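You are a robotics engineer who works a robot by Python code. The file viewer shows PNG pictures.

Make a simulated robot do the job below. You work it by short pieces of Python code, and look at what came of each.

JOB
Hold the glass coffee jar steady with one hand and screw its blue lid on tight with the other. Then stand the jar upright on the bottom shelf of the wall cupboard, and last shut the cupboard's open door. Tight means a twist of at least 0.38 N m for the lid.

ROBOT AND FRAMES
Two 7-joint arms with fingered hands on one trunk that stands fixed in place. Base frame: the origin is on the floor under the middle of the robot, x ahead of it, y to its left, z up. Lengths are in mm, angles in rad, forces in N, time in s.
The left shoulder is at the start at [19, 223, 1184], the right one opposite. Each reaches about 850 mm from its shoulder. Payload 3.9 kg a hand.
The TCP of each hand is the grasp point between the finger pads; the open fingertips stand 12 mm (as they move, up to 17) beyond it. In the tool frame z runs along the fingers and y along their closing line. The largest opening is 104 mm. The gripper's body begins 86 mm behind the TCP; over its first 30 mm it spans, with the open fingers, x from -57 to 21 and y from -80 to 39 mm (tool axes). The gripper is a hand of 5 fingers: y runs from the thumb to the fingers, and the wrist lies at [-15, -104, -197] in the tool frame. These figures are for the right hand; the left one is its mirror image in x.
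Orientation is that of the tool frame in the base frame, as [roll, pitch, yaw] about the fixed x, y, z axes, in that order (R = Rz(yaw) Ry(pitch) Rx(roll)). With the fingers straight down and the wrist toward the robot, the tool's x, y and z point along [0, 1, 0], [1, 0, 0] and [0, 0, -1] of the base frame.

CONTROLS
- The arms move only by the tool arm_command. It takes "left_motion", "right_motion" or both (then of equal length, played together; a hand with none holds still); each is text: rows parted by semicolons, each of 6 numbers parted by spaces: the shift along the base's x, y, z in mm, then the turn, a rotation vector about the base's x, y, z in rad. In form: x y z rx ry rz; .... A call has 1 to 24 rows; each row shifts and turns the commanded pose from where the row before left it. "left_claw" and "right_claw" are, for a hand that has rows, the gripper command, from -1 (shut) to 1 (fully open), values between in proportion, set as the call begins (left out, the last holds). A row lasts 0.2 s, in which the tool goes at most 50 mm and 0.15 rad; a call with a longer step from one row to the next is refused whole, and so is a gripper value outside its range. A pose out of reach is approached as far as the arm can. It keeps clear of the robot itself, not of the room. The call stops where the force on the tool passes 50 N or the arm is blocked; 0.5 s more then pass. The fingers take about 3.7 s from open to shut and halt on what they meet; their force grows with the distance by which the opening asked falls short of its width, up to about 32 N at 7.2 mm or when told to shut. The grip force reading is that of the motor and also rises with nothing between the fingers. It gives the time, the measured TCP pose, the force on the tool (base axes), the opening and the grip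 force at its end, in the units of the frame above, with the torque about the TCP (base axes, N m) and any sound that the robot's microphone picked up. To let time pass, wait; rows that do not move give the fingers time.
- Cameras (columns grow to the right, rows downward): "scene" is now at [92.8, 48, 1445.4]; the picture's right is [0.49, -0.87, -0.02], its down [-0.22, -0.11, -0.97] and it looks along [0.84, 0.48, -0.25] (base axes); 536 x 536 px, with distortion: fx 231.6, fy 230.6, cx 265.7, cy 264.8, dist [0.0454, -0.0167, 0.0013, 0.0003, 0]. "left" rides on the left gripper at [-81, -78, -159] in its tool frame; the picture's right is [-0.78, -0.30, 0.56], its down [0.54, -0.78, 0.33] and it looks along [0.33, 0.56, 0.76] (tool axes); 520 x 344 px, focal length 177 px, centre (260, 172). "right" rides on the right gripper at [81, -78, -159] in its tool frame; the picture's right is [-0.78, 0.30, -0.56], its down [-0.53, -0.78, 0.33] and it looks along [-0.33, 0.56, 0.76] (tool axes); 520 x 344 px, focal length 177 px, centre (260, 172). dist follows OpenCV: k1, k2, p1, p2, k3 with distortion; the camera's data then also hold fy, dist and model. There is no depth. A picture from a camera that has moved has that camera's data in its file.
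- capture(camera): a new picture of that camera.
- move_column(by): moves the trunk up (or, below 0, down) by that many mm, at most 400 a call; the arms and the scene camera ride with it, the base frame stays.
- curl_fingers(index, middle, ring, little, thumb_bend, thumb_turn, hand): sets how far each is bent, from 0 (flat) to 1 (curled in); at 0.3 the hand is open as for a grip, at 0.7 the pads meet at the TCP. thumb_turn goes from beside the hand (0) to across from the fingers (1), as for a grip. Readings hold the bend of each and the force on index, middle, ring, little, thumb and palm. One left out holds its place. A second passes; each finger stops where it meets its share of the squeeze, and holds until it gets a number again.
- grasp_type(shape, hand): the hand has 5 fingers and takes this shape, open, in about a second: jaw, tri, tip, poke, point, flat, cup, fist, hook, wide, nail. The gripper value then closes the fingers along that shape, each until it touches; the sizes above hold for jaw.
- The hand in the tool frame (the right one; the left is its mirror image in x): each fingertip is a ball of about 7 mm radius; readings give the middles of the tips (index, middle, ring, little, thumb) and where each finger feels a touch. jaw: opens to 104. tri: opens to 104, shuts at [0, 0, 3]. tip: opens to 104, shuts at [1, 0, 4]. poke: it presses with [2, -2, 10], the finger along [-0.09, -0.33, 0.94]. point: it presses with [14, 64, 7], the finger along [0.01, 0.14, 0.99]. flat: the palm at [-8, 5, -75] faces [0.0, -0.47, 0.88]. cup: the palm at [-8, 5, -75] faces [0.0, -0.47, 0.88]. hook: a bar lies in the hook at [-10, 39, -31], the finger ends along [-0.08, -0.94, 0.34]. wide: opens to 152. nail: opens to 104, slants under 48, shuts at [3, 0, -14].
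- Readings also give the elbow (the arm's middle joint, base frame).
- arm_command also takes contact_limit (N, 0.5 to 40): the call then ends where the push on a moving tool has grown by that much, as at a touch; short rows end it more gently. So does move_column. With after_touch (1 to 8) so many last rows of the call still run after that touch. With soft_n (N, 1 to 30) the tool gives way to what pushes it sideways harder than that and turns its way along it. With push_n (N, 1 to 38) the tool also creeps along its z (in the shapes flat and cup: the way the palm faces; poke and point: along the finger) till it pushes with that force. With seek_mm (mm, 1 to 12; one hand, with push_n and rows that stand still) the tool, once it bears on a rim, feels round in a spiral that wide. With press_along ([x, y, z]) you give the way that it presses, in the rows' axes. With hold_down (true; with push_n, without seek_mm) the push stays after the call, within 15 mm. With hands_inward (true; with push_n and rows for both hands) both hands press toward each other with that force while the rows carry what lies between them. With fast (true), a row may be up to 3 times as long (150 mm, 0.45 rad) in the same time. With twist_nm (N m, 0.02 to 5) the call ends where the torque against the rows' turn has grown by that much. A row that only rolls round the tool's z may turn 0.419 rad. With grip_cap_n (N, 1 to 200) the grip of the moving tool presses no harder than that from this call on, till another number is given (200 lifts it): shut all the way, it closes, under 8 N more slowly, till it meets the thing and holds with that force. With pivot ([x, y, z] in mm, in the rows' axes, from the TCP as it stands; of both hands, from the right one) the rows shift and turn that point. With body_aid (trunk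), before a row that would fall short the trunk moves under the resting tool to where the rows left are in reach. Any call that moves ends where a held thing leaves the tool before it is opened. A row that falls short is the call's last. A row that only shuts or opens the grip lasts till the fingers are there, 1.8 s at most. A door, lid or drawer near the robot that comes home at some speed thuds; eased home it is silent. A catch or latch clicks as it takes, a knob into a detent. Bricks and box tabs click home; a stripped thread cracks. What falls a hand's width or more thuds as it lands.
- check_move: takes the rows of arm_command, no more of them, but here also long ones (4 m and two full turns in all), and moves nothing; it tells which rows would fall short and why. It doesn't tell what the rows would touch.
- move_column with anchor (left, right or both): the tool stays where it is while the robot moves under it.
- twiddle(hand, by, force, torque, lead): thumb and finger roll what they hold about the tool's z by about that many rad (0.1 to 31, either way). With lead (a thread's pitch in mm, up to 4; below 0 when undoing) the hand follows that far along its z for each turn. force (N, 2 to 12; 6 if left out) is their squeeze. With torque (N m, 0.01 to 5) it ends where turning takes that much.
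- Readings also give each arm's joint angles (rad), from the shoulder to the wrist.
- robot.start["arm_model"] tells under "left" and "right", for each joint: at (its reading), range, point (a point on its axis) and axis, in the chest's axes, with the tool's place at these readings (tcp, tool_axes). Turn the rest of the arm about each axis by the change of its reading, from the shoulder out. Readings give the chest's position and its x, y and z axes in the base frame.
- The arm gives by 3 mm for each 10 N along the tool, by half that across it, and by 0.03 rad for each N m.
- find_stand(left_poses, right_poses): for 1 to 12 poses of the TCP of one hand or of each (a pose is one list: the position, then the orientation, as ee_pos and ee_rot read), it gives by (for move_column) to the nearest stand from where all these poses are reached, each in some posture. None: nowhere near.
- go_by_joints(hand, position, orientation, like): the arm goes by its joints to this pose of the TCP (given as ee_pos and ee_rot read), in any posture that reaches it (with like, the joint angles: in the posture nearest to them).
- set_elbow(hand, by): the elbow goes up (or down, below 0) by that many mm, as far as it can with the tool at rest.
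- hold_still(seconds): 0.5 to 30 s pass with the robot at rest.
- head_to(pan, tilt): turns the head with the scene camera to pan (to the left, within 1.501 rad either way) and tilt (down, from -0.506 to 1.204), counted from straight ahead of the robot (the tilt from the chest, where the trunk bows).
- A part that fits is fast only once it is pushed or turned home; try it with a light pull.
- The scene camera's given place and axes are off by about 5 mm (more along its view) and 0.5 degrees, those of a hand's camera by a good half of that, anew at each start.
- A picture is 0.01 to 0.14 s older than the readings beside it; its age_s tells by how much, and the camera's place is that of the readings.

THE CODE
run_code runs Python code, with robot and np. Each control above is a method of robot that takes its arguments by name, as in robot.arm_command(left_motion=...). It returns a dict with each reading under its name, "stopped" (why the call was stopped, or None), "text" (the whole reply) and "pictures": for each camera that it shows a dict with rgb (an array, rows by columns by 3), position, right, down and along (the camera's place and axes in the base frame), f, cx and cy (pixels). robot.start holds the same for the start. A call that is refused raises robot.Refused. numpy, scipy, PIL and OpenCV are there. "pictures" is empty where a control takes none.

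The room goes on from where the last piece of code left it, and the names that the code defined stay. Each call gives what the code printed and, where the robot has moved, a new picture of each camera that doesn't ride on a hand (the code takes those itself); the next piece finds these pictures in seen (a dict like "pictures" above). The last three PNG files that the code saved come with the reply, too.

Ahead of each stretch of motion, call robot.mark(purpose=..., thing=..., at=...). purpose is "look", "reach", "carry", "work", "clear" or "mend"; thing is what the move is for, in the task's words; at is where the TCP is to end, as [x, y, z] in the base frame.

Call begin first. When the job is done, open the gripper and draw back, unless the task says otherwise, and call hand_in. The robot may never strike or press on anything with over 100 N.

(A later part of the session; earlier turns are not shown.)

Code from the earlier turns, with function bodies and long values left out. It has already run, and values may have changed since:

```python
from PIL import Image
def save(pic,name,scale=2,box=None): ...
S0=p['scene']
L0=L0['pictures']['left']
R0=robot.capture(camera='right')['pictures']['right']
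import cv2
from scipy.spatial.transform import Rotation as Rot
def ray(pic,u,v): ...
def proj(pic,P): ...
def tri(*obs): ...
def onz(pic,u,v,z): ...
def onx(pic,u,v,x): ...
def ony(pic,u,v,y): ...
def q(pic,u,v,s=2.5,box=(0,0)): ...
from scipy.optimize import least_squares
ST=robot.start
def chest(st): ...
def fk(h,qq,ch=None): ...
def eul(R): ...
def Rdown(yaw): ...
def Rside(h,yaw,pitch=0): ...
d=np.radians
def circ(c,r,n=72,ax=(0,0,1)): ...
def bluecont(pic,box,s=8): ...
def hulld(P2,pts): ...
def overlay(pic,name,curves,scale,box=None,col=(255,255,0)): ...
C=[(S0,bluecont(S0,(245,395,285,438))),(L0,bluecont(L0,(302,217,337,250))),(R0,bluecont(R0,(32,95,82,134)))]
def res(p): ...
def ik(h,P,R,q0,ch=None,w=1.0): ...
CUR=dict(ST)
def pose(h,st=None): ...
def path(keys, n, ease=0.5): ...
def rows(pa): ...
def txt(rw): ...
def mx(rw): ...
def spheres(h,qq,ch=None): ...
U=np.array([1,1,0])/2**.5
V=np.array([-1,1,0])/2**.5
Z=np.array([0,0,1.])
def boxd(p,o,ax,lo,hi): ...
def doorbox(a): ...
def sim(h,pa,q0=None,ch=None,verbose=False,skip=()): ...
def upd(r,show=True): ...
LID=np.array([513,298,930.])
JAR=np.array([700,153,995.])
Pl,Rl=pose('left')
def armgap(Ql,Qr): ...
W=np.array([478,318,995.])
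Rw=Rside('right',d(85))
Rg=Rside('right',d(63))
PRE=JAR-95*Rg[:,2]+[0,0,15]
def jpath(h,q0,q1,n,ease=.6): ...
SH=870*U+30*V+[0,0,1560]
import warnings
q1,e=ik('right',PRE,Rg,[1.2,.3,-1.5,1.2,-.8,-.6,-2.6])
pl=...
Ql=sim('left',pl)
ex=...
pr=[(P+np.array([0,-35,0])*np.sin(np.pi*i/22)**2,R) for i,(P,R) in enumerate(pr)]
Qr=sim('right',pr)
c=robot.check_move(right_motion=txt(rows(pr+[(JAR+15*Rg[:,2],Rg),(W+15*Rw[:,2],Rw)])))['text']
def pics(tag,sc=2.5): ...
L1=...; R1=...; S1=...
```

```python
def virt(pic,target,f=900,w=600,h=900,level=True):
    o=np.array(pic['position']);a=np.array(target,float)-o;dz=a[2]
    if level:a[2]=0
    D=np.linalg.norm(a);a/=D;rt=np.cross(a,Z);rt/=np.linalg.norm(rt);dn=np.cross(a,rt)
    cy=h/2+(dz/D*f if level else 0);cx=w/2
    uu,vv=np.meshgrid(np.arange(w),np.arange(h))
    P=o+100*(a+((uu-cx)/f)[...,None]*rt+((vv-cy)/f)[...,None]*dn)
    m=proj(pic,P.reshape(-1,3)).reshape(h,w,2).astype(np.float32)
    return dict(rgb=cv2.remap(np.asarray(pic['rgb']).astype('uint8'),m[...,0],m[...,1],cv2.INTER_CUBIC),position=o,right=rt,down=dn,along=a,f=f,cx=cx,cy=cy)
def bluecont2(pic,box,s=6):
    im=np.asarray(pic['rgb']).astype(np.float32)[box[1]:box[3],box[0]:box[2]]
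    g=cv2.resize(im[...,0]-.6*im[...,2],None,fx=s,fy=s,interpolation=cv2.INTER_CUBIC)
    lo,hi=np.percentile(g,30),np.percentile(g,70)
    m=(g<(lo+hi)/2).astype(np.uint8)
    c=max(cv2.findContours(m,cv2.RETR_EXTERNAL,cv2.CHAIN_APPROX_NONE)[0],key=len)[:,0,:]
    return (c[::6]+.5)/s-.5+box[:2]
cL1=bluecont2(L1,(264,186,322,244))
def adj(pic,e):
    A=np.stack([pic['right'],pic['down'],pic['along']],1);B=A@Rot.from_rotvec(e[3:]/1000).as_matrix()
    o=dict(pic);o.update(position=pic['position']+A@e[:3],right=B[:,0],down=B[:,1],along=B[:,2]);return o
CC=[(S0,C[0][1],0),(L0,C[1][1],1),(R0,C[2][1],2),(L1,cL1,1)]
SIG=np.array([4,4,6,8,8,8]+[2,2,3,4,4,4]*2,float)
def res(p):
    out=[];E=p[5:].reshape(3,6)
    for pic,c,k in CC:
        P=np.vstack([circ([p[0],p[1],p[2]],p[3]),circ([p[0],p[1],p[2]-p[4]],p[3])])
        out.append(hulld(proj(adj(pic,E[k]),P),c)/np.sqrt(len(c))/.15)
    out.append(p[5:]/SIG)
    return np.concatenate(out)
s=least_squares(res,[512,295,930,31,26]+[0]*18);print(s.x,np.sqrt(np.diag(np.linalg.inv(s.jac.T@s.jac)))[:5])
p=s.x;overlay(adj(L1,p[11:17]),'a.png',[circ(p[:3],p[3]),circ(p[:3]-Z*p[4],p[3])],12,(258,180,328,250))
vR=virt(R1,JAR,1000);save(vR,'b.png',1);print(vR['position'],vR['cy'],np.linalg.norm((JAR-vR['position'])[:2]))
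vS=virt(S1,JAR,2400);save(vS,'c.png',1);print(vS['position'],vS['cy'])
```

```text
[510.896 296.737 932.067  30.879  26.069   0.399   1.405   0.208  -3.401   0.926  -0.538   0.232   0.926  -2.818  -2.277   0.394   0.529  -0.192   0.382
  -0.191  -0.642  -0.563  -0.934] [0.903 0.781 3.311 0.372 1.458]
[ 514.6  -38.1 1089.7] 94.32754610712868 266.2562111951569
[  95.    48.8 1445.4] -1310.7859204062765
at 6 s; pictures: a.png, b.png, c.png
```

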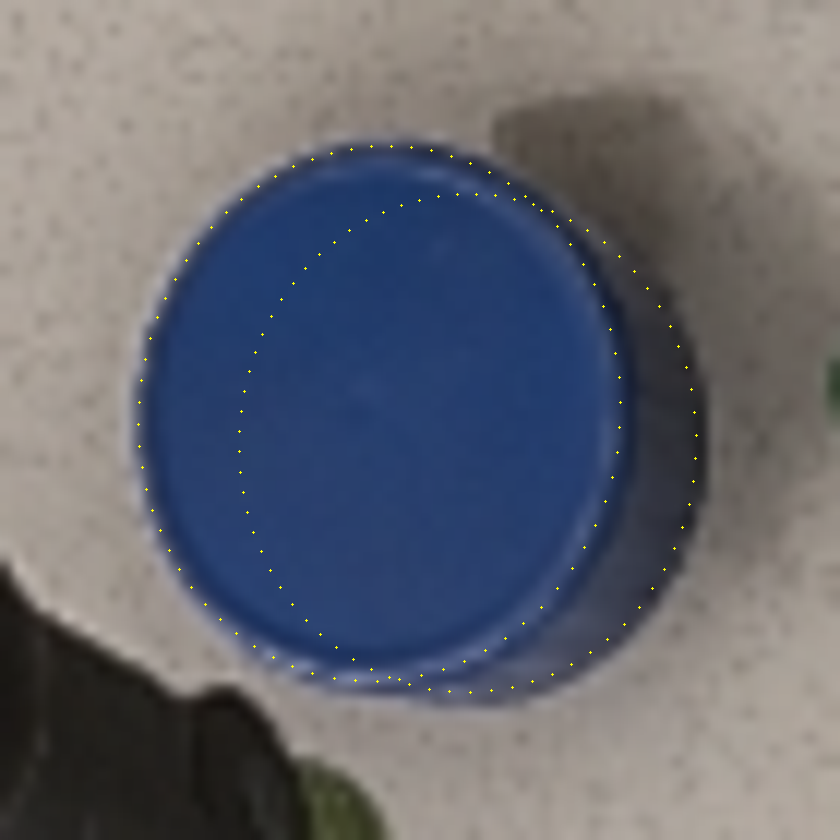

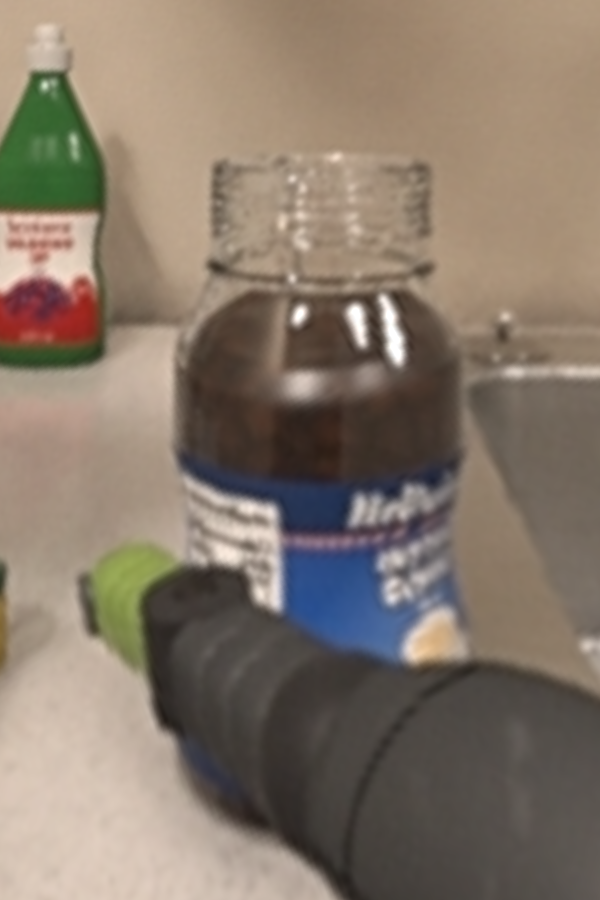

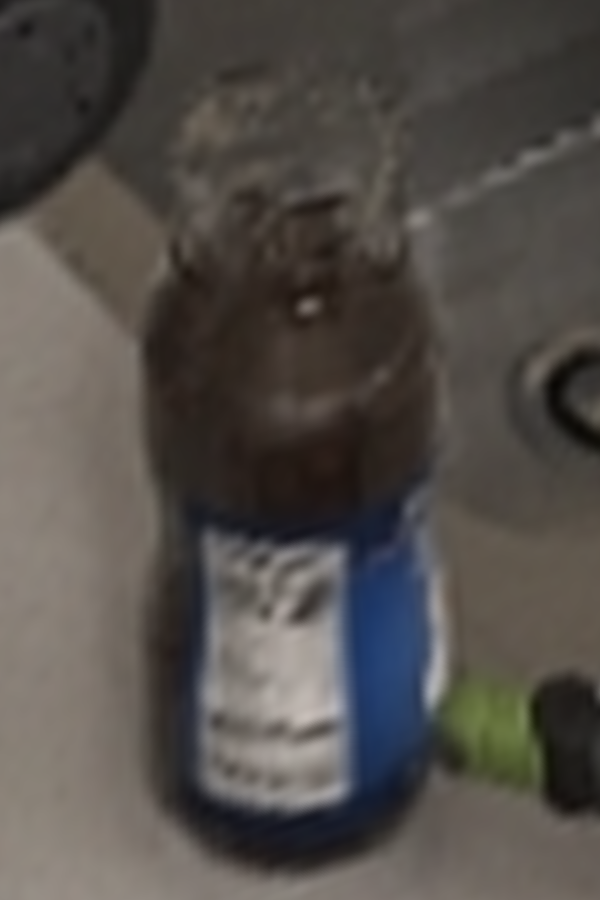

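```python
E=s.x[5:].reshape(3,6).copy()
vL0=virt(L0,JAR,1100,600,900);vR0=virt(R0,JAR,1800,600,900)
Image.fromarray(np.hstack([vL0['rgb'],vR0['rgb']])).save('a.png')
for v in (vL0,vR0):print(v['position'],v['cy'],np.linalg.norm((JAR-v['position'])[:2]))
def ortho(pic,z,c=(600,270),half=130,s=2.5):
    n=int(2*half*s);g=(np.arange(n)+.5)/s-half;yy,xx=np.meshgrid(c[1]-g,c[0]-g)
    m=proj(pic,np.stack([xx.ravel(),yy.ravel(),np.full(n*n,z)],1)).reshape(n,n,2).astype(np.float32)
    return cv2.remap(np.asarray(pic['rgb']).astype('uint8'),m[...,0],m[...,1],cv2.INTER_CUBIC),xx,yy
for z in (930,935,940):
    for nm,pic in dict(S0=S0,L0=L0,L1=L1,R0=R0).items():
        im,xx,yy=ortho(pic,z,(618,278),75);im=im.astype(float);m=(im[...,1]>1.3*im[...,0])&(im[...,1]>1.15*im[...,2])
        print(z,nm,round(xx[m].mean(),1),round(yy[m].mean(),1),m.sum()/6.25)
Image.fromarray(np.hstack([ortho(p_,935,half=90)[0] for p_ in (L0,L1,R1)])).save('b.png')
```

```text
[ 402.5  144.  1545.1] -1583.0530915053746 297.6361033208169
[ 280.4  -55.5 1546.1] -1667.1402903446542 468.5471267652807
930 S0 625.8 280.0 5609.44
930 L0 621.6 275.2 5136.32
930 L1 614.7 276.5 6200.96
930 R0 619.8 277.1 4882.56
935 S0 620.6 277.7 5497.28
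935 L0 619.8 274.1 5052.16
935 L1 614.8 276.0 5938.08
935 R0 617.1 274.4 4804.16
940 S0 615.4 275.5 5391.52
940 L0 618.1 273.0 4971.2
940 L1 614.9 275.6 5679.04
940 R0 614.3 271.7 4725.12
at 6 s; pictures: a.png, b.png
```

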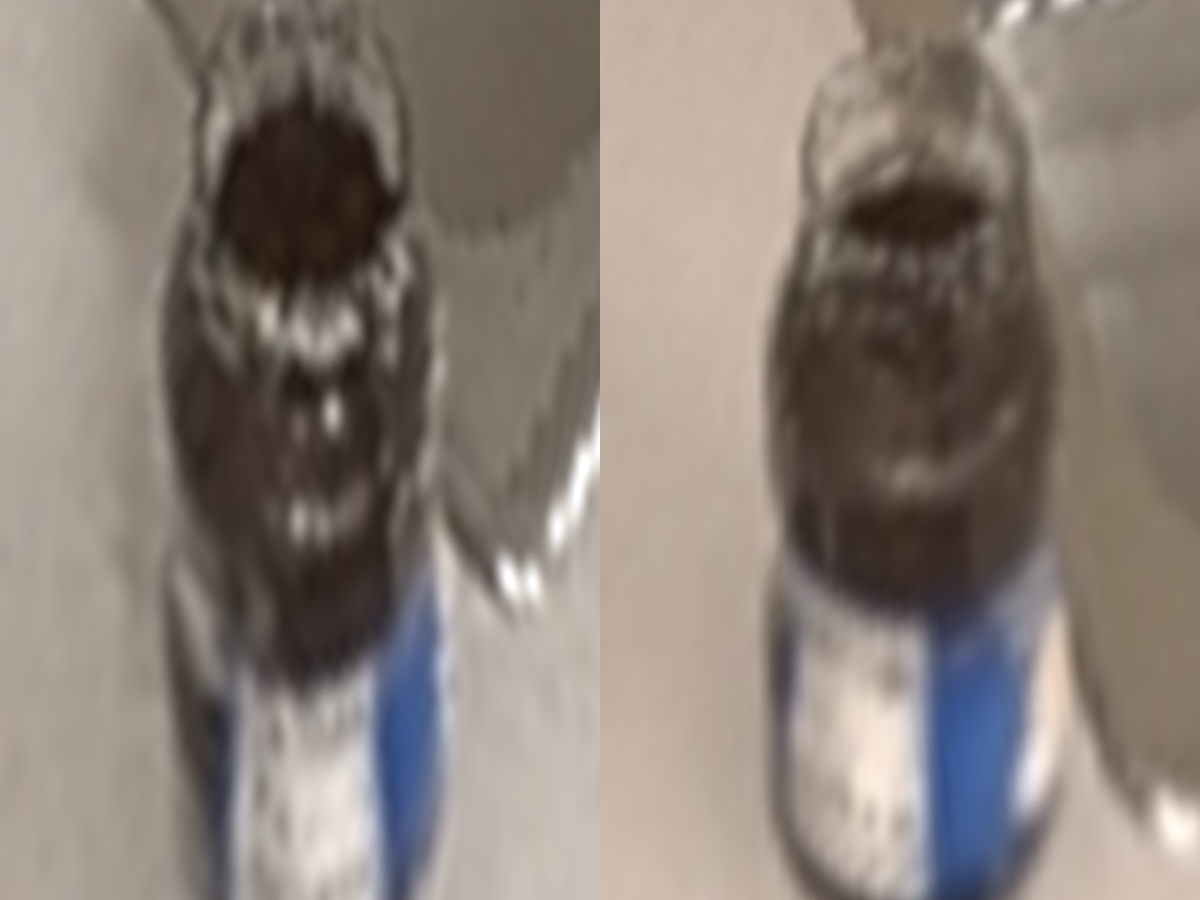

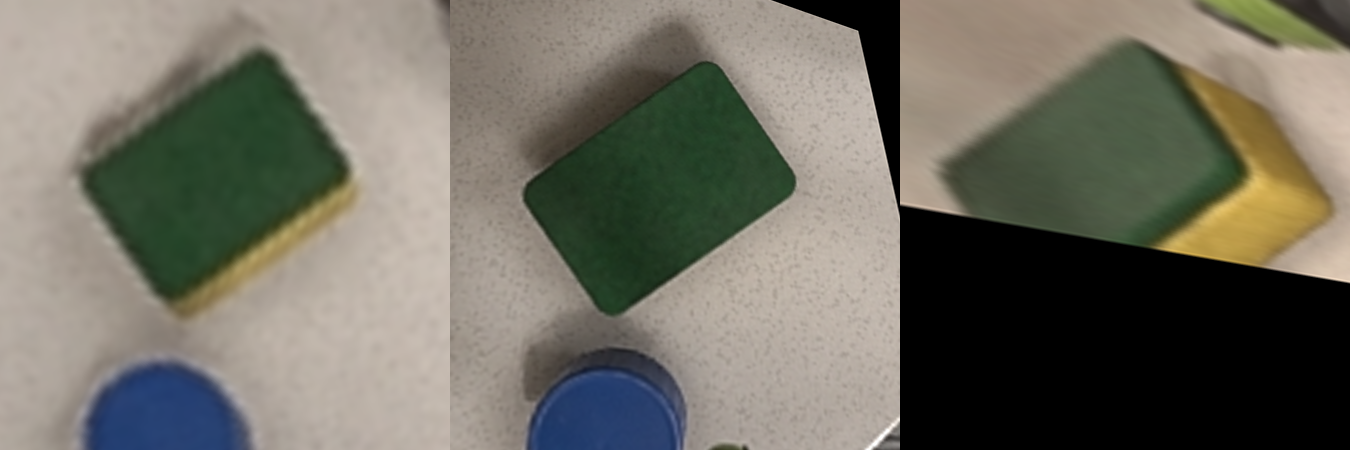

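```python
def tips(h,st=None):
    st=st or CUR;P,R=pose(h,st);return P+np.array(st[h+'_fingertips'])@R.T
def tipc(pic,T,r=7): return [circ(t,r,20,t-pic['position']) for t in T]
overlay(S1,'a.png',tipc(S1,np.vstack([tips('left'),tips('right')])),7,(225,350,410,440))
overlay(L1,'b.png',tipc(L1,tips('left')),7,(200,140,330,275))
overlay(R1,'c.png',tipc(R1,tips('right')),7,(200,140,330,280))
def axis2(obs):
    A=[];b=[]
    for pic,u,v,w in obs:
        o,r=ray(pic,u,v);n=np.array([-r[1],r[0]]);n/=np.linalg.norm(n);A.append(n*w);b.append(n@o[:2]*w)
    A=np.array(A);b=np.array(b);x=np.linalg.lstsq(A,b,rcond=None)[0];return x,(A@x-b)/[o[3] for o in obs]
print(axis2([(vR,321,300,1),(vS,294,400,.3),(vL0,305,400,.5),(vR0,315,400,.5)]))
```

```text
(array([707.583, 152.661]), array([ 0.019, -3.174,  0.819,  0.282]))
at 6 s; pictures: a.png, b.png, c.png
```

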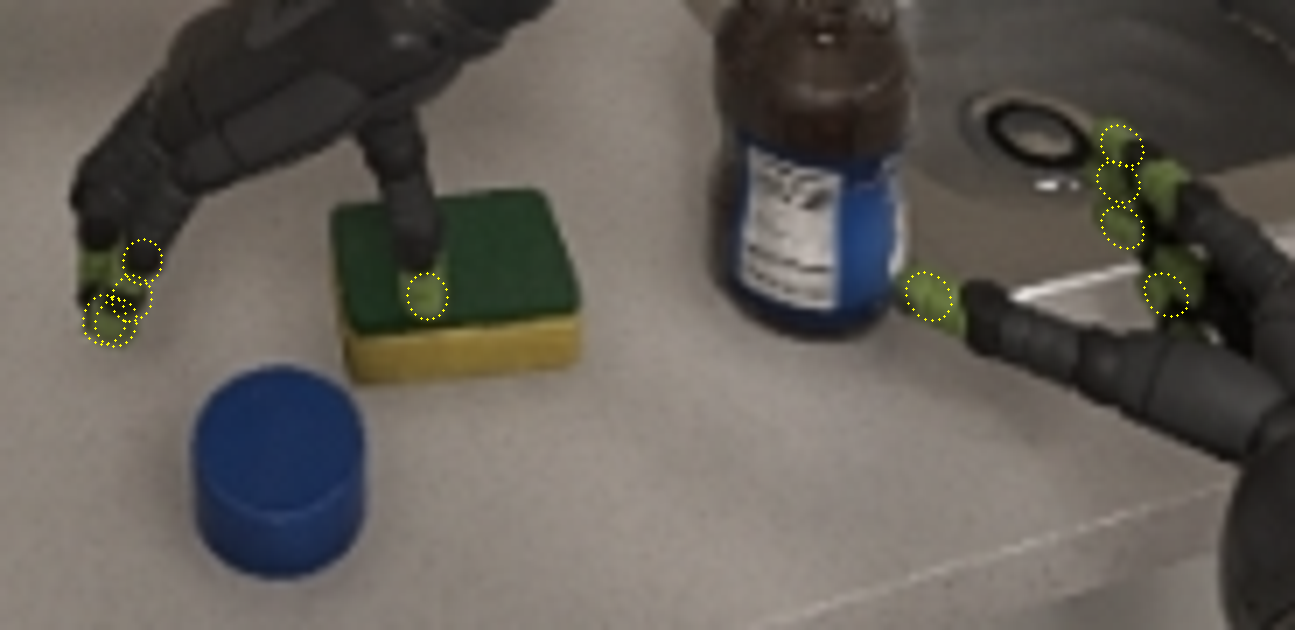

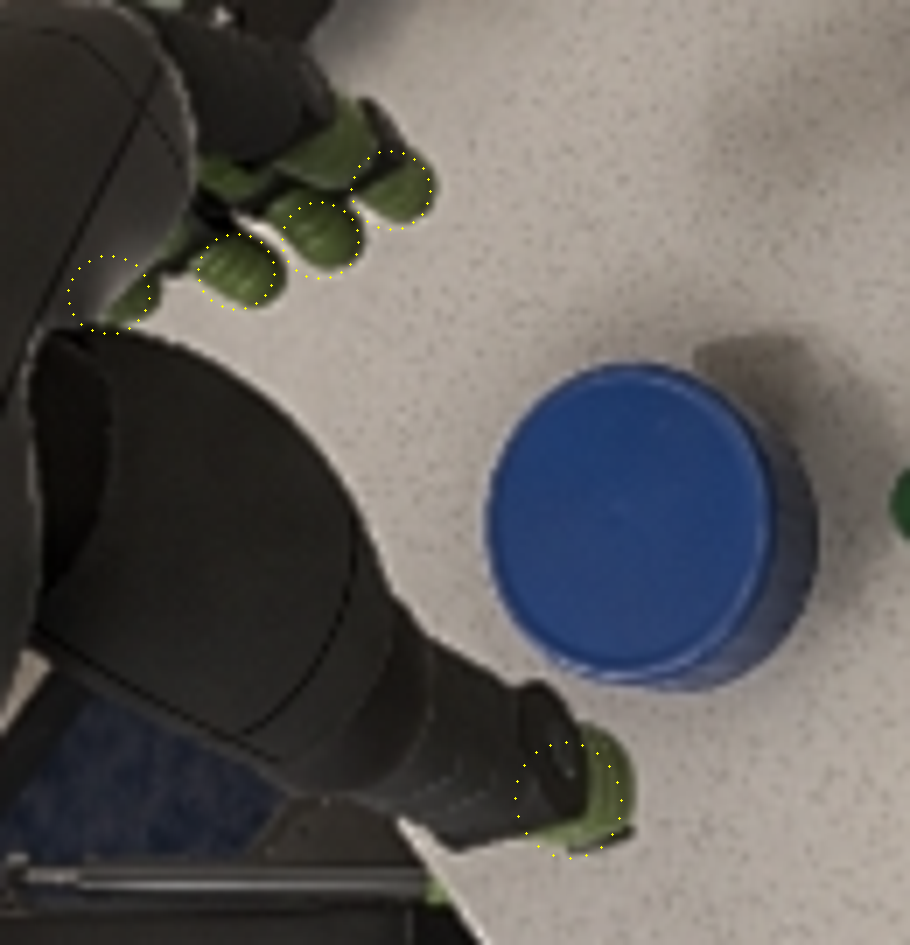

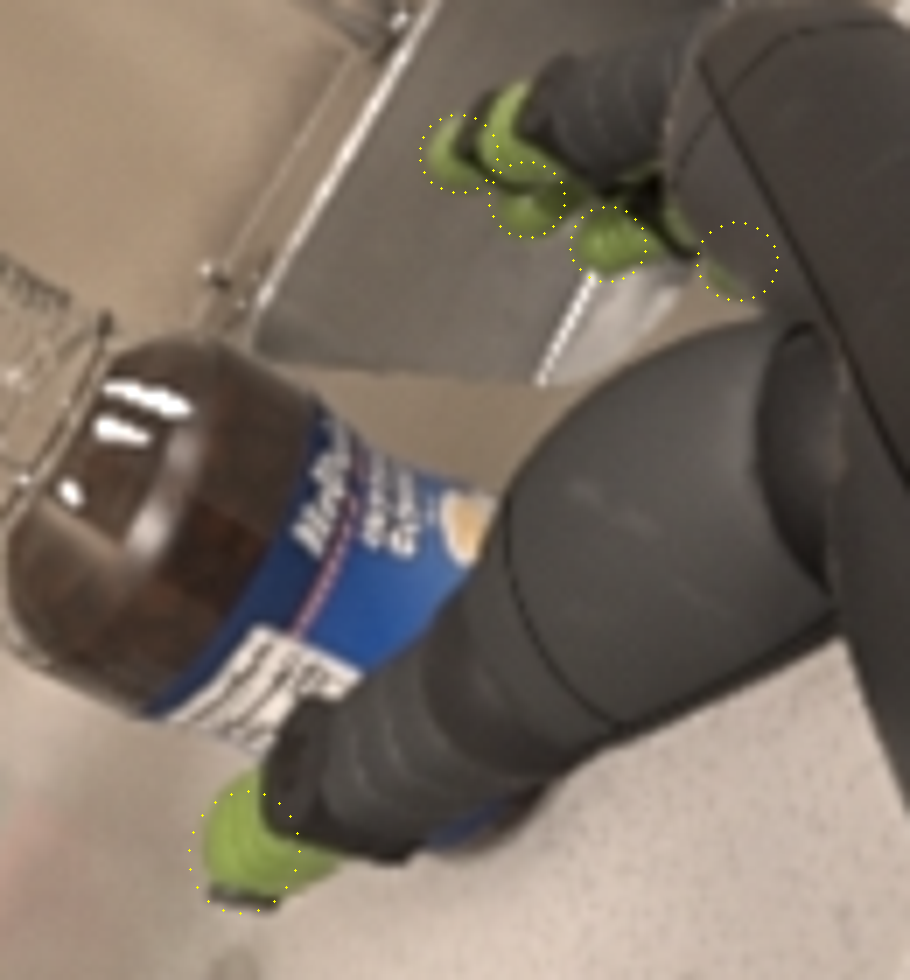

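```python
JAR=np.array([707.5,152.7,1003.]);LID=np.array([511,296.7,933.])
Rl1=Rdown(d(116));Pl1=np.array([511,296.7,926.])-5*Rl1[:,0]+.5*Rl1[:,1]
Pg=JAR+12*Rg[:,2]-3*Rg[:,1]
pl=path([(0,*pose('left')),(.6,Pl1+[0,0,28],Rl1),(1,Pl1,Rl1)],8,.8)
pr=path([(0,*pose('right')),(.45,Pg-58*Rg[:,2],Rg),(1,Pg,Rg)],8,.8)
print(armgap(sim('left',pl),sim('right',pr)))
robot.mark(purpose='reach',thing='blue lid (left hand) and glass coffee jar (right hand)',at=list(Pl1))
r=upd(robot.arm_command(left_motion=txt(rows(pl)),right_motion=txt(rows(pr))))
S2,L2,R2=pics('p2');ST2=dict(CUR)
lc=[circ(LID,31),circ(LID-26*Z,31)]
overlay(S2,'a.png',lc,7,(215,320,400,450));overlay(L2,'b.png',lc,7,(200,140,330,275));overlay(R2,'c.png',[],4,(130,110,380,330))
```

```text
left ikerr 0.0 {'door': (190, 'wrist', 0), 'counter': (7, 'tip', 8), 'sponge': (29, 'th', 8), 'scale': (105, 'f', 8), 'cup': (293, 'upper', 0)}
right ikerr 0.0 {'door': (343, 'cam', 7), 'counter': (35, 'kn', 4), 'sponge': (65, 'th', 8), 'scale': (353, 'th', 8), 'cup': (482, 'th', 8)}
(64, 'wrist', 'cam', 8)
time: 7.7
left_ee_pos: [516.1, 299.7, 924.0]
left_ee_rot: [3.136, 0.003, -2.684]
left_contact_force: [0.4, -0.6, 0.2]
left_moment: [-0.01, 0.01, -0.02]
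left_width: 89.5
left_gripper_force: 0.1
left_shape: jaw
left_bend: [0.36, 0.36, 0.36, 0.36, 0.35, 0.98]
left_finger forces: [0.0, 0.1, 0.0, 0.0, 0.0, 0.0]
left_fingertips: [[-6.4, 50.9, 4.4], [10.5, 50.9, 4.5], [26.6, 52.4, -0.5], [43.0, 51.6, -17.0], [-0.6, -52.3, 2.7]]
left_joint angles: [1.773, 0.497, -2.08, 1.279, 1.588, -1.808, 2.738]
left_elbow: [312.8, 363.1, 1223.0]
right_ee_pos: [710.2, 167.6, 1002.5]
right_ee_rot: [-0.922, -1.569, -1.117]
right_contact_force: [0.4, 0.5, 1.0]
right_moment: [0.0, -0.04, 0.02]
right_width: 103.7
right_gripper_force: 0.0
right_shape: jaw
right_bend: [0.3, 0.3, 0.3, 0.3, 0.3, 0.97]
right_finger forces: [0.0, 0.0, 0.1, 0.1, 0.0, 0.1]
right_fingertips: [[5.9, 57.7, 3.3], [-10.6, 58.9, 3.8], [-28.0, 58.6, 0.2], [-43.3, 57.5, -18.3], [-0.1, -59.0, 2.1]]
right_joint angles: [1.349, -0.103, -1.859, 0.754, -0.646, -0.559, -2.405]
right_elbow: [328.0, -169.9, 1097.5]
left joints allow a turn about the tool's z of: [2.443, -0.524]
right joints allow a turn about the tool's z of: [0.698, -0.524]
trunk travel left (down, up): [-299.0, 92.0]
chest position: [-18.7, 1.8, 1184.4]
chest axes: [[0.9994, -0.0001, -0.0351], [0.0, 1.0, -0.0014], [0.0351, 0.0014, 0.9994]]
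head pan, tilt: [0.515, 0.22]
at 8 s; pictures: scene, a.png, b.png, c.png
```

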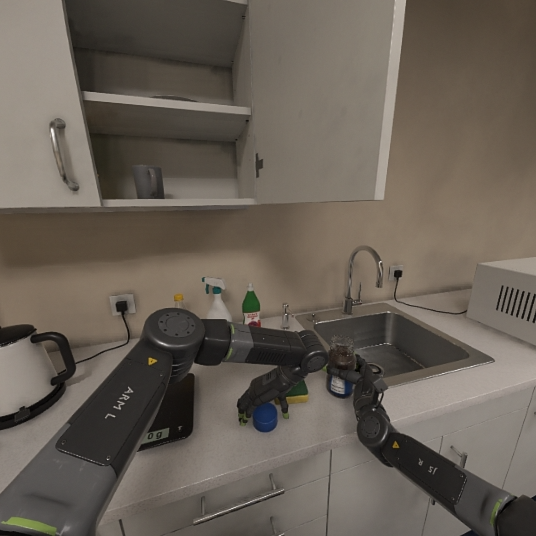

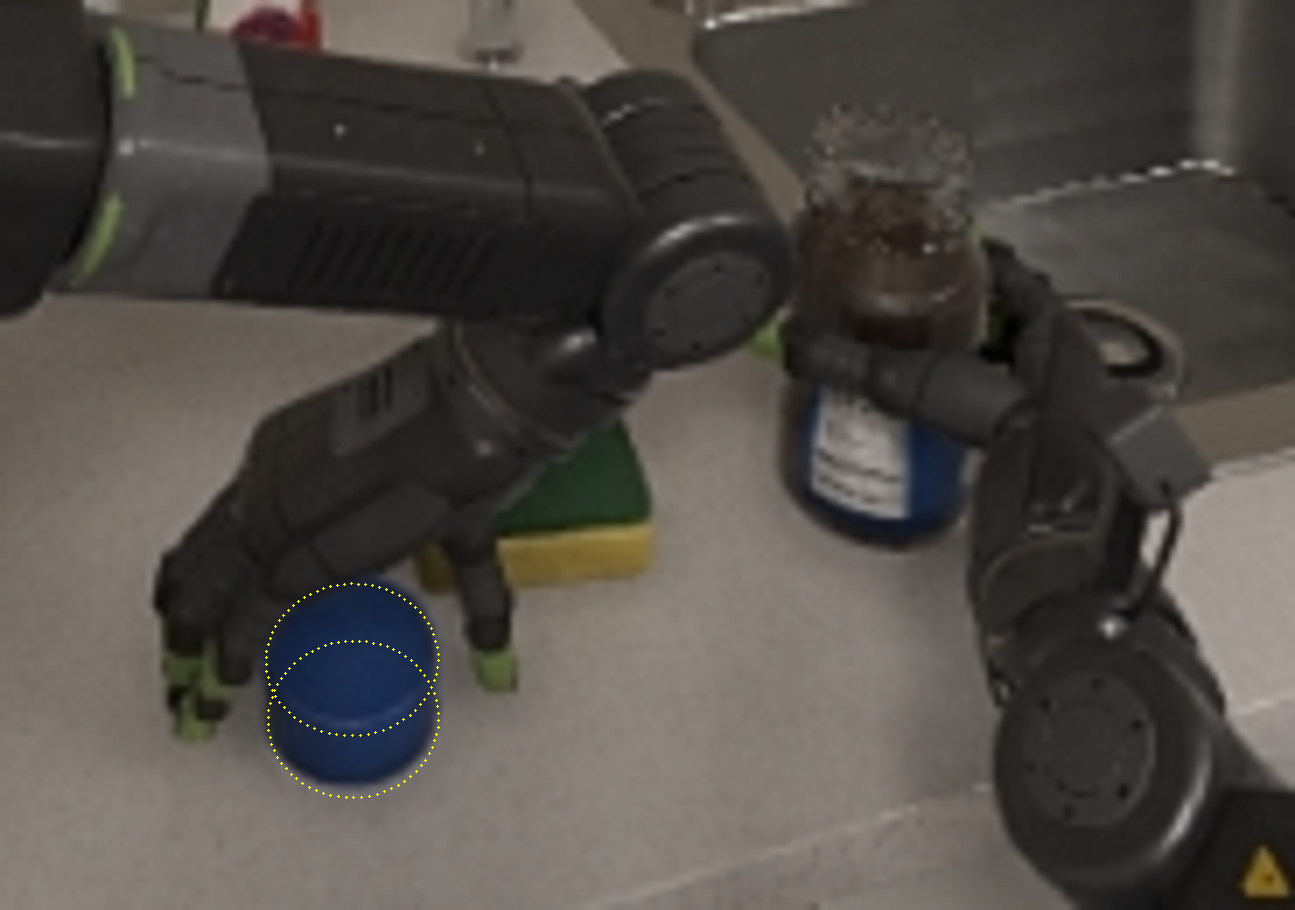

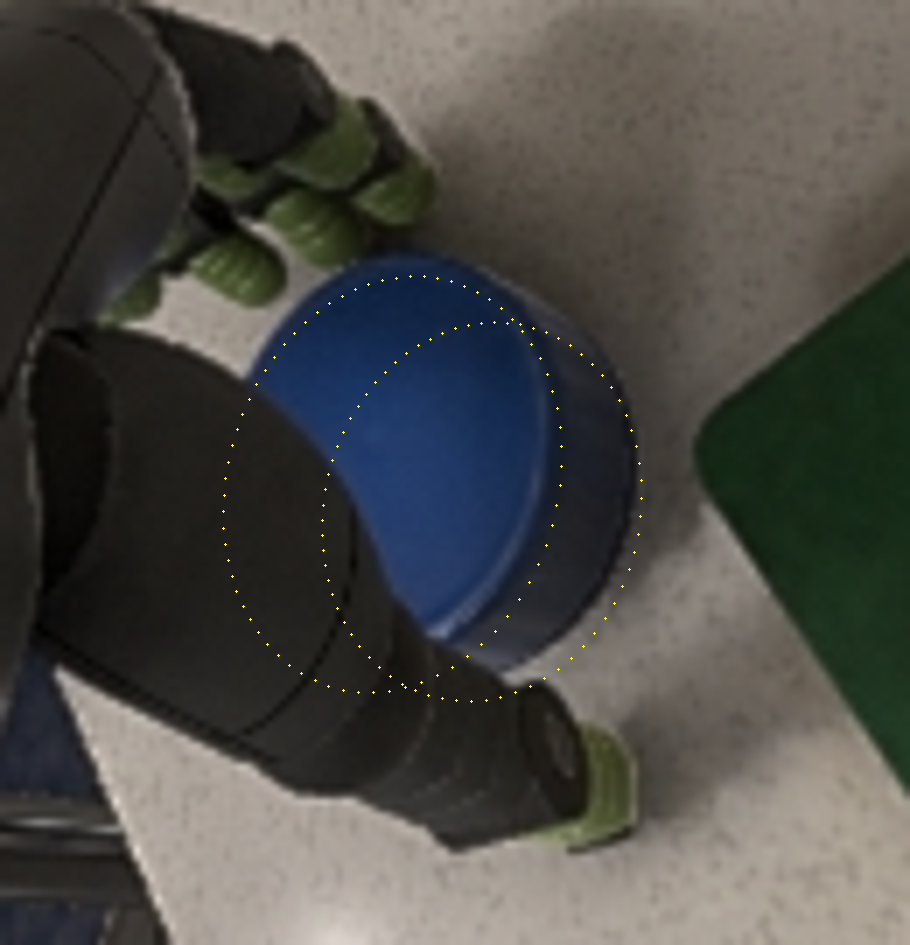

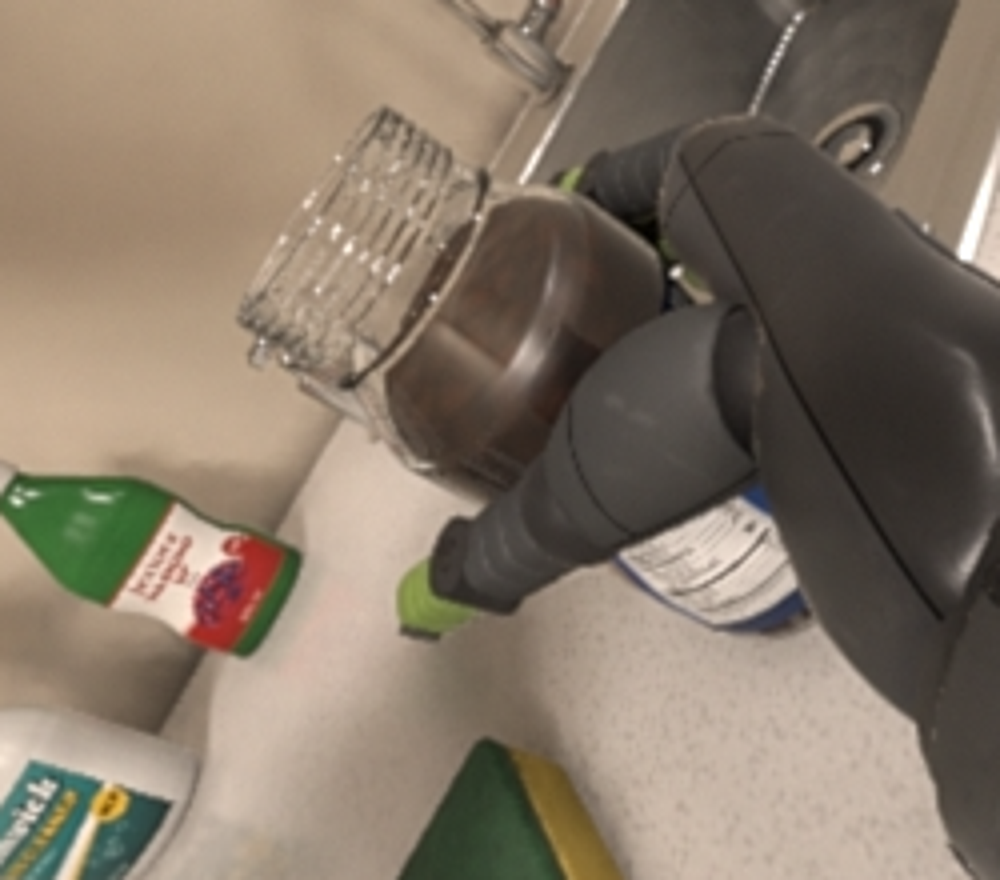

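```python
pk=np.array([(250,378),(300,305),(400,254),(450,260),(500,283),(560,318),(610,385),(637,470),(625,550),(585,615),(540,652),(500,672)],float)
cL2=(pk+.5)/7-.5+[200,140]
pk=np.array([(133,420),(160,280),(250,178),(385,138),(480,160),(640,270),(708,440),(690,545),(630,645),(490,707),(380,695),(280,670),(175,570)],float)
cL1b=(pk+.5)/12-.5+[258,180]
CC=[(S0,C[0][1],0),(L0,C[1][1],1),(R0,C[2][1],2),(L1,cL1b,1),(L2,cL2,1)]
SIG=np.array([2,2,4,3,3,5]+[1,1,2,3,3,3]*2,float)
s=least_squares(res,[512,295,930,31,26]+[0]*18);print(s.x,np.sqrt(np.diag(np.linalg.inv(s.jac.T@s.jac)))[:5])
P,R=pose('left');print('lid in tool',R.T@(s.x[:3]-P))
vR2=virt(R2,JAR+[0,0,20],700,700,800);save(vR2,'b.png',1);print(vR2['position'],vR2['cy'],np.linalg.norm((JAR-vR2['position'])[:2]))
```

```text
[512.102 296.804 936.8    31.21   23.668   0.579  -0.114   1.757   0.344   0.777  -1.334  -0.233   1.468  -0.91   -0.665  -2.057  -1.672  -0.003  -0.388
  -0.715   1.965  -0.882   1.918] [0.634 0.54  1.64  0.255 1.016]
lid in tool [  4.828  -0.76  -12.819]
[ 567.8   61.  1084.2] 143.6383685046058 167.1076898290441
at 8 s; pictures: b.png
```

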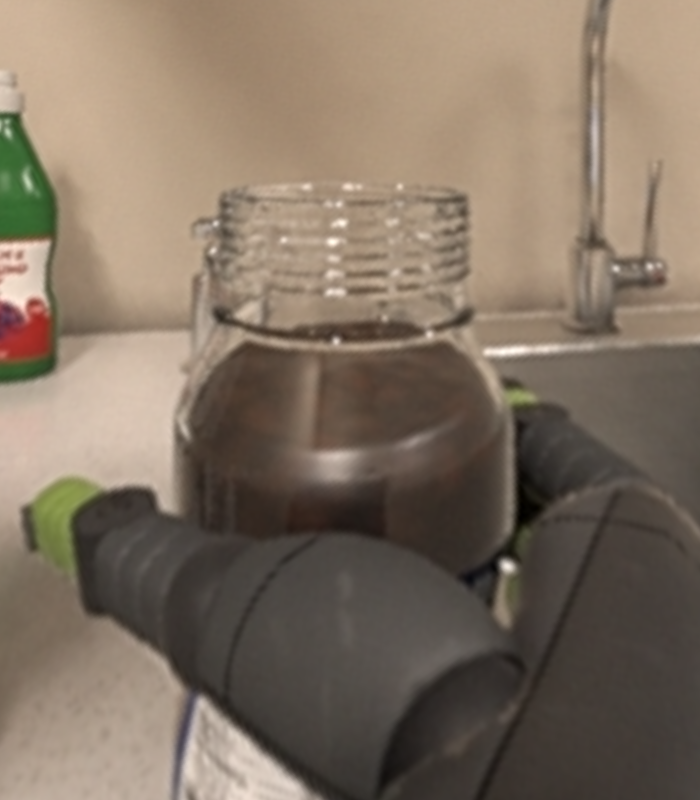

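```python
rl=np.zeros((8,6));rl[0,2]=4;rr=np.zeros((8,6))
r=upd(robot.arm_command(left_motion=txt(rl),right_motion=txt(rr),left_claw=-1,right_claw=-1))
S3,L3,R3=pics('p3');ST3=dict(CUR)
LID=np.array([511.5,297.5,937.])
lc=[circ(LID,31.2),circ(LID-25*Z,31.2)]
overlay(S3,'a.png',lc,7,(215,320,400,450));overlay(L3,'b.png',lc,7,(200,140,330,275))
vR3=virt(R3,JAR+[0,0,20],700,700,800);save(vR3,'c.png',1);print(vR3['position'],vR3['cy'])
```

```text
time: 9.9
left_ee_pos: [515.0, 301.4, 929.0]
left_ee_rot: [3.138, 0.003, -2.684]
left_contact_force: [-0.6, 1.0, -1.2]
left_mean force: [0.04, 0.05, 0.23]
left_moment: [-0.03, 0.04, -0.02]
left_width: 53.5
left_gripper_force: 32.0
left_shape: jaw
left_bend: [0.51, 0.49, 0.53, 0.54, 0.48, 0.99]
left_finger forces: [13.9, 8.0, 4.1, 0.0, 26.4, 0.1]
left_fingertips: [[-6.2, 30.9, 4.9], [10.4, 34.2, 4.3], [27.9, 29.0, 0.2], [41.2, 31.0, -12.0], [-1.6, -38.0, 2.8]]
left_touch: [[-4.4, 27.8, 3.5], [12.3, 29.1, 3.5], [25.4, 25.0, 0.1], -, [0.3, -34.0, 2.6]]
left_joint angles: [1.78, 0.501, -2.077, 1.285, 1.59, -1.815, 2.737]
left_elbow: [309.3, 364.0, 1225.7]
right_ee_pos: [709.4, 166.9, 1004.1]
right_ee_rot: [1.664, -1.563, 2.581]
right_contact_force: [1.0, 0.8, -0.2]
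right_mean force: [0.48, -0.44, 0.08]
right_moment: [-0.12, -0.11, -0.04]
right_width: 60.8
right_gripper_force: 32.1
right_shape: jaw
right_bend: [0.44, 0.45, 0.47, 0.42, 0.5, 0.99]
right_finger forces: [21.0, 9.8, 3.4, 2.9, 36.6, 0.1]
right_fingertips: [[5.4, 42.1, 3.6], [-11.7, 40.3, 4.3], [-27.8, 38.0, 0.2], [-41.7, 45.7, -13.5], [0.3, -37.9, 3.7]]
right_touch: [[6.7, 42.2, -15.4], [-11.0, 36.0, 2.0], [-26.8, 32.6, -0.3], [-44.8, 34.2, -34.4], [1.0, -35.0, -5.5]]
right_joint angles: [1.349, -0.101, -1.861, 0.757, -0.644, -0.562, -2.41]
right_elbow: [331.8, -170.5, 1096.2]
left joints allow a turn about the tool's z of: [2.443, -0.524]
right joints allow a turn about the tool's z of: [0.698, -0.524]
trunk travel left (down, up): [-299.0, 92.0]
chest position: [-18.9, 1.8, 1184.5]
chest axes: [[0.9994, 0.0, -0.0349], [-0.0001, 1.0, -0.0014], [0.0349, 0.0014, 0.9994]]
head pan, tilt: [0.515, 0.218]
[ 566.5   60.5 1084.5] 144.4635353225588
at 10 s; pictures: scene, a.png, b.png, c.png
```

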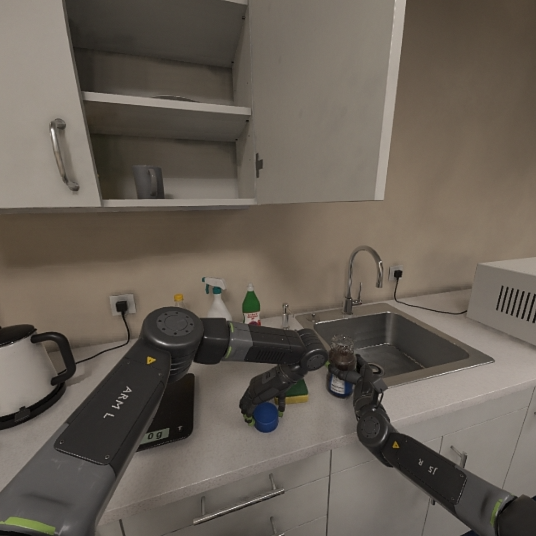

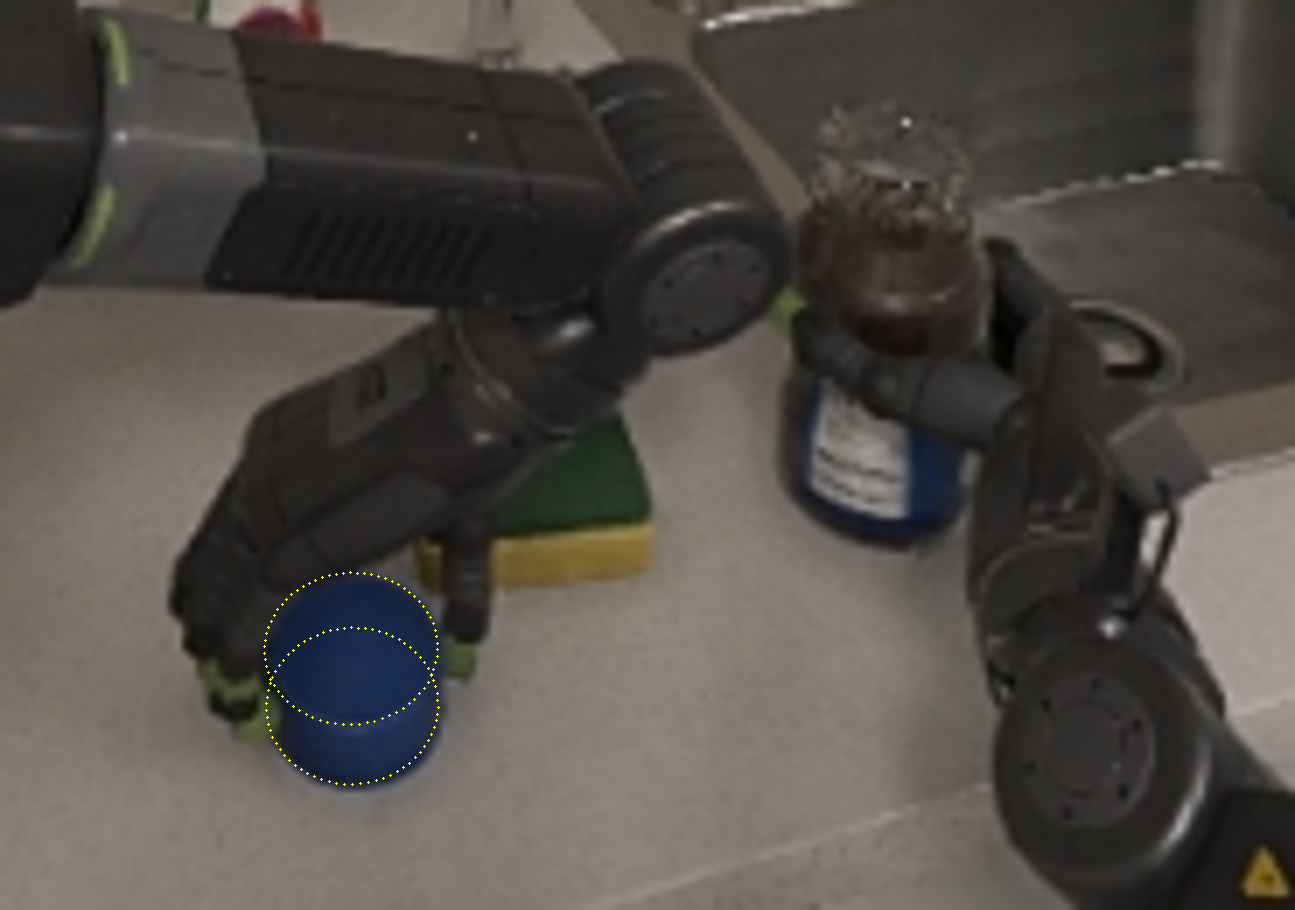

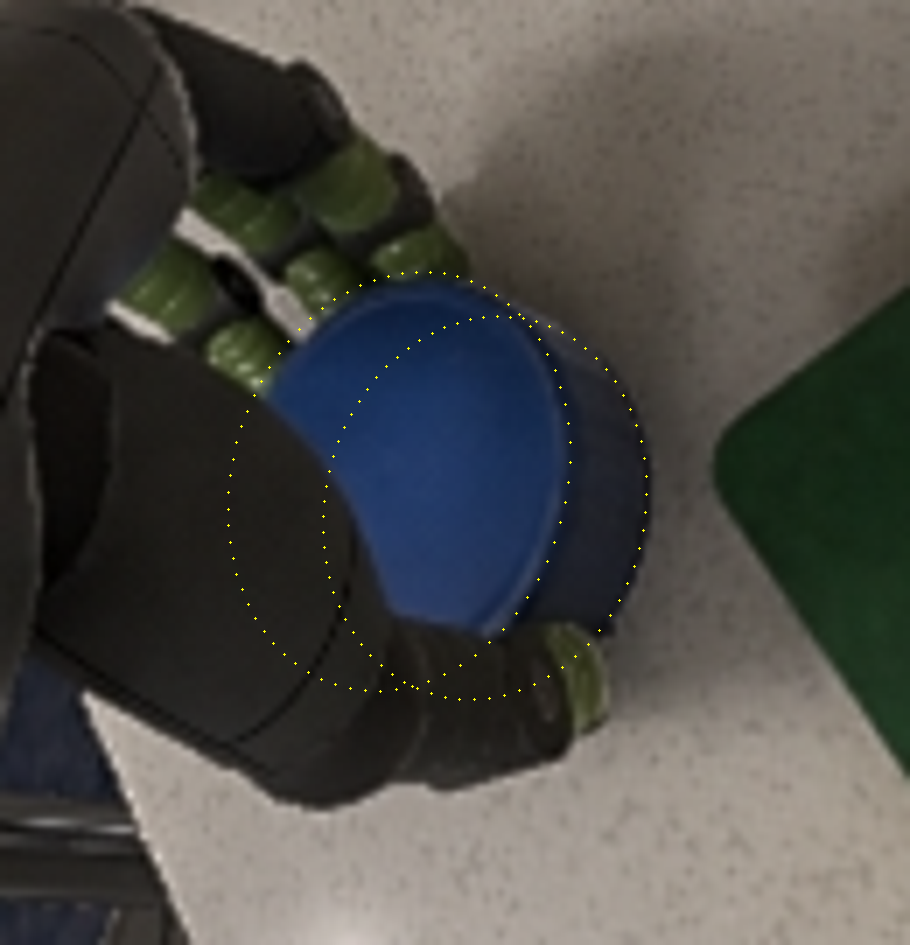

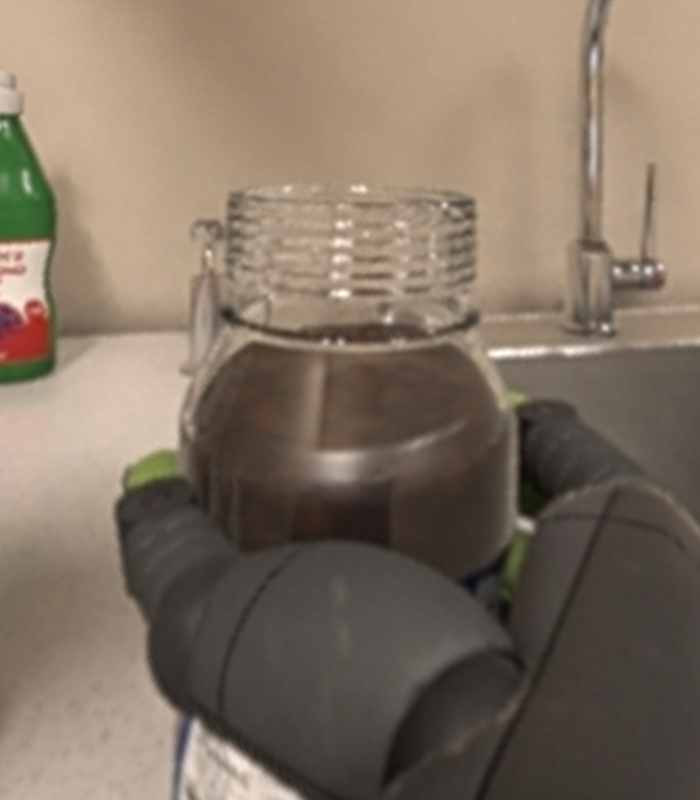

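```python
JT=np.array([0,3.5,-13.]);LT=np.array([6.3,-2.5,0])
Rw=Rside('right',d(85));Pw=np.array([478,318,1004.])-Rw@JT
Pr0,Rr0=pose('right');Pl0,Rl0=pose('left')
Rm=Rside('right',d(75))
pr=path([(0,Pr0,Rr0),(.3,Pr0+[-12,2,44],Rside('right',d(64))),(.6,np.array([575,215,1054.])-Rm@JT,Rm),(.85,Pw+[10,-11,36],Rside('right',d(84))),(1,Pw+[0,0,7],Rw)],18,.4)
Rl2=Rdown(d(128));Pl2=np.array([478,318,1145.])-Rl2@LT
pl=path([(0,Pl0,Rl0),(.14,Pl0+[0,0,40],Rl0),(.55,Pl2+[0,5,22],Rdown(d(125))),(.8,Pl2+[0,0,22],Rl2),(1,Pl2,Rl2)],18,.4)
print(mx(rows(pl)),mx(rows(pr)))
Ql=sim('left',pl);Qr=sim('right',pr);g=armgap(Ql,Qr);print(g)
gj=min((round(np.linalg.norm(s_[1]-(P+R@JT+Z*dz))-s_[2]-40),s_[0],i) for i,((P,R),qq) in enumerate(zip(pr,Ql)) for s_ in spheres('left',qq,chest(CUR)) for dz in (0,40));print(gj)
c=robot.check_move(left_motion=txt(rows(pl)),right_motion=txt(rows(pr)))['text'];print(c)
if c.startswith('every row') and g[0]>25 and gj[0]>15:
    robot.mark(purpose='carry',thing='blue lid and glass coffee jar',at=list(Pw))
    r=upd(robot.arm_command(left_motion=txt(rows(pl)),right_motion=txt(rows(pr))))
    S4,L4,R4=pics('p4');ST4=dict(CUR)
    P,R=pose('right');vR4=virt(R4,P+R@JT+[0,0,50],700,700,1000);save(vR4,'c.png',1);print(P+R@JT,vR4['position'],vR4['cy'])
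```

```text
(np.float64(42.3), np.float64(0.033)) (np.float64(39.0), np.float64(0.053))
left ikerr 3.3 {'door': (30, 'wrist', 10), 'counter': (10, 'tip', 0), 'sponge': (28, 'th', 0), 'scale': (103, 'tip', 0), 'cup': (147, 'cam', 11)}
right ikerr 0.0 {'door': (282, 'cam', 10), 'counter': (36, 'kn', 0), 'sponge': (24, 'f', 18), 'scale': (117, 'th', 18), 'cup': (417, 'tip', 12)}
(64, 'wrist', 'cam', 0)
(29, 'th', 13)
every row is in reach
left fingertips at the last pose, as now bent (base frame): [[467.0, 351.0, 1140.0], [451.0, 343.0, 1140.0], [441.0, 328.0, 1144.0], [429.0, 321.0, 1156.0], [505.0, 293.0, 1141.0]]
right fingertips at the last pose, as now bent (base frame): [[517.0, 330.0, 1014.0], [515.0, 330.0, 997.0], [513.0, 327.0, 981.0], [519.0, 312.0, 967.0], [438.0, 337.0, 1011.0]]
time: 14.1
left_ee_pos: [481.6, 323.0, 1143.6]
left_ee_rot: [3.141, -0.004, -2.479]
left_contact_force: [0.6, -0.1, 0.2]
left_moment: [-0.03, -0.01, -0.03]
left_width: 47.0
left_gripper_force: 31.8
left_shape: jaw
left_bend: [0.52, 0.5, 0.54, 0.57, 0.53, 1.0]
left_finger forces: [13.4, 10.9, 5.2, 0.0, 30.7, 0.1]
left_fingertips: [[-7.0, 30.6, 3.2], [11.2, 34.0, 4.6], [26.7, 27.8, -0.2], [41.5, 27.5, -11.6], [-1.8, -40.1, 2.9]]
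left_touch: [[-5.3, 26.9, 3.1], [10.5, 28.8, 3.8], [24.8, 25.0, 0.2], -, [1.4, -34.7, 3.1]]
left_joint angles: [2.349, 0.414, -2.459, 1.239, 2.084, -1.976, 2.632]
left_elbow: [252.4, 342.3, 1383.8]
right_ee_pos: [474.6, 330.6, 1010.0]
right_ee_rot: [-1.866, -1.556, 0.205]
right_contact_force: [-0.1, 0.6, -4.6]
right_moment: [0.1, 0.01, 0.01]
right_width: 58.2
right_gripper_force: 31.8
right_shape: jaw
right_bend: [0.44, 0.45, 0.47, 0.43, 0.55, 1.0]
right_finger forces: [19.0, 10.2, 5.2, 4.9, 38.5, 0.0]
right_fingertips: [[6.2, 41.4, 3.8], [-10.5, 38.7, 3.8], [-28.1, 36.6, 0.5], [-42.6, 44.4, -13.1], [-0.7, -38.5, 2.9]]
right_touch: [[7.1, 41.2, -15.5], [-10.1, 34.6, 3.2], [-26.8, 33.1, -0.7], [-44.6, 33.8, -32.7], [0.0, -35.7, -5.2]]
right_joint angles: [1.232, -0.159, -1.749, 1.293, -0.557, -0.707, -2.829]
right_elbow: [317.5, -151.4, 1062.5]
left joints allow a turn about the tool's z of: [4.538, -0.175]
right joints allow a turn about the tool's z of: [1.047, -1.222]
trunk travel left (down, up): [-299.0, 92.0]
chest position: [-20.0, 0.8, 1184.6]
chest axes: [[0.9994, -0.0001, -0.0336], [0.0, 1.0, -0.002], [0.0336, 0.002, 0.9994]]
head pan, tilt: [0.515, 0.218]
[ 476.915  317.338 1010.006] [ 382.5  180.2 1093.2] 360.4438951257431
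at 14 s; pictures: scene, p4_left.png, p4_right.png, c.png
```

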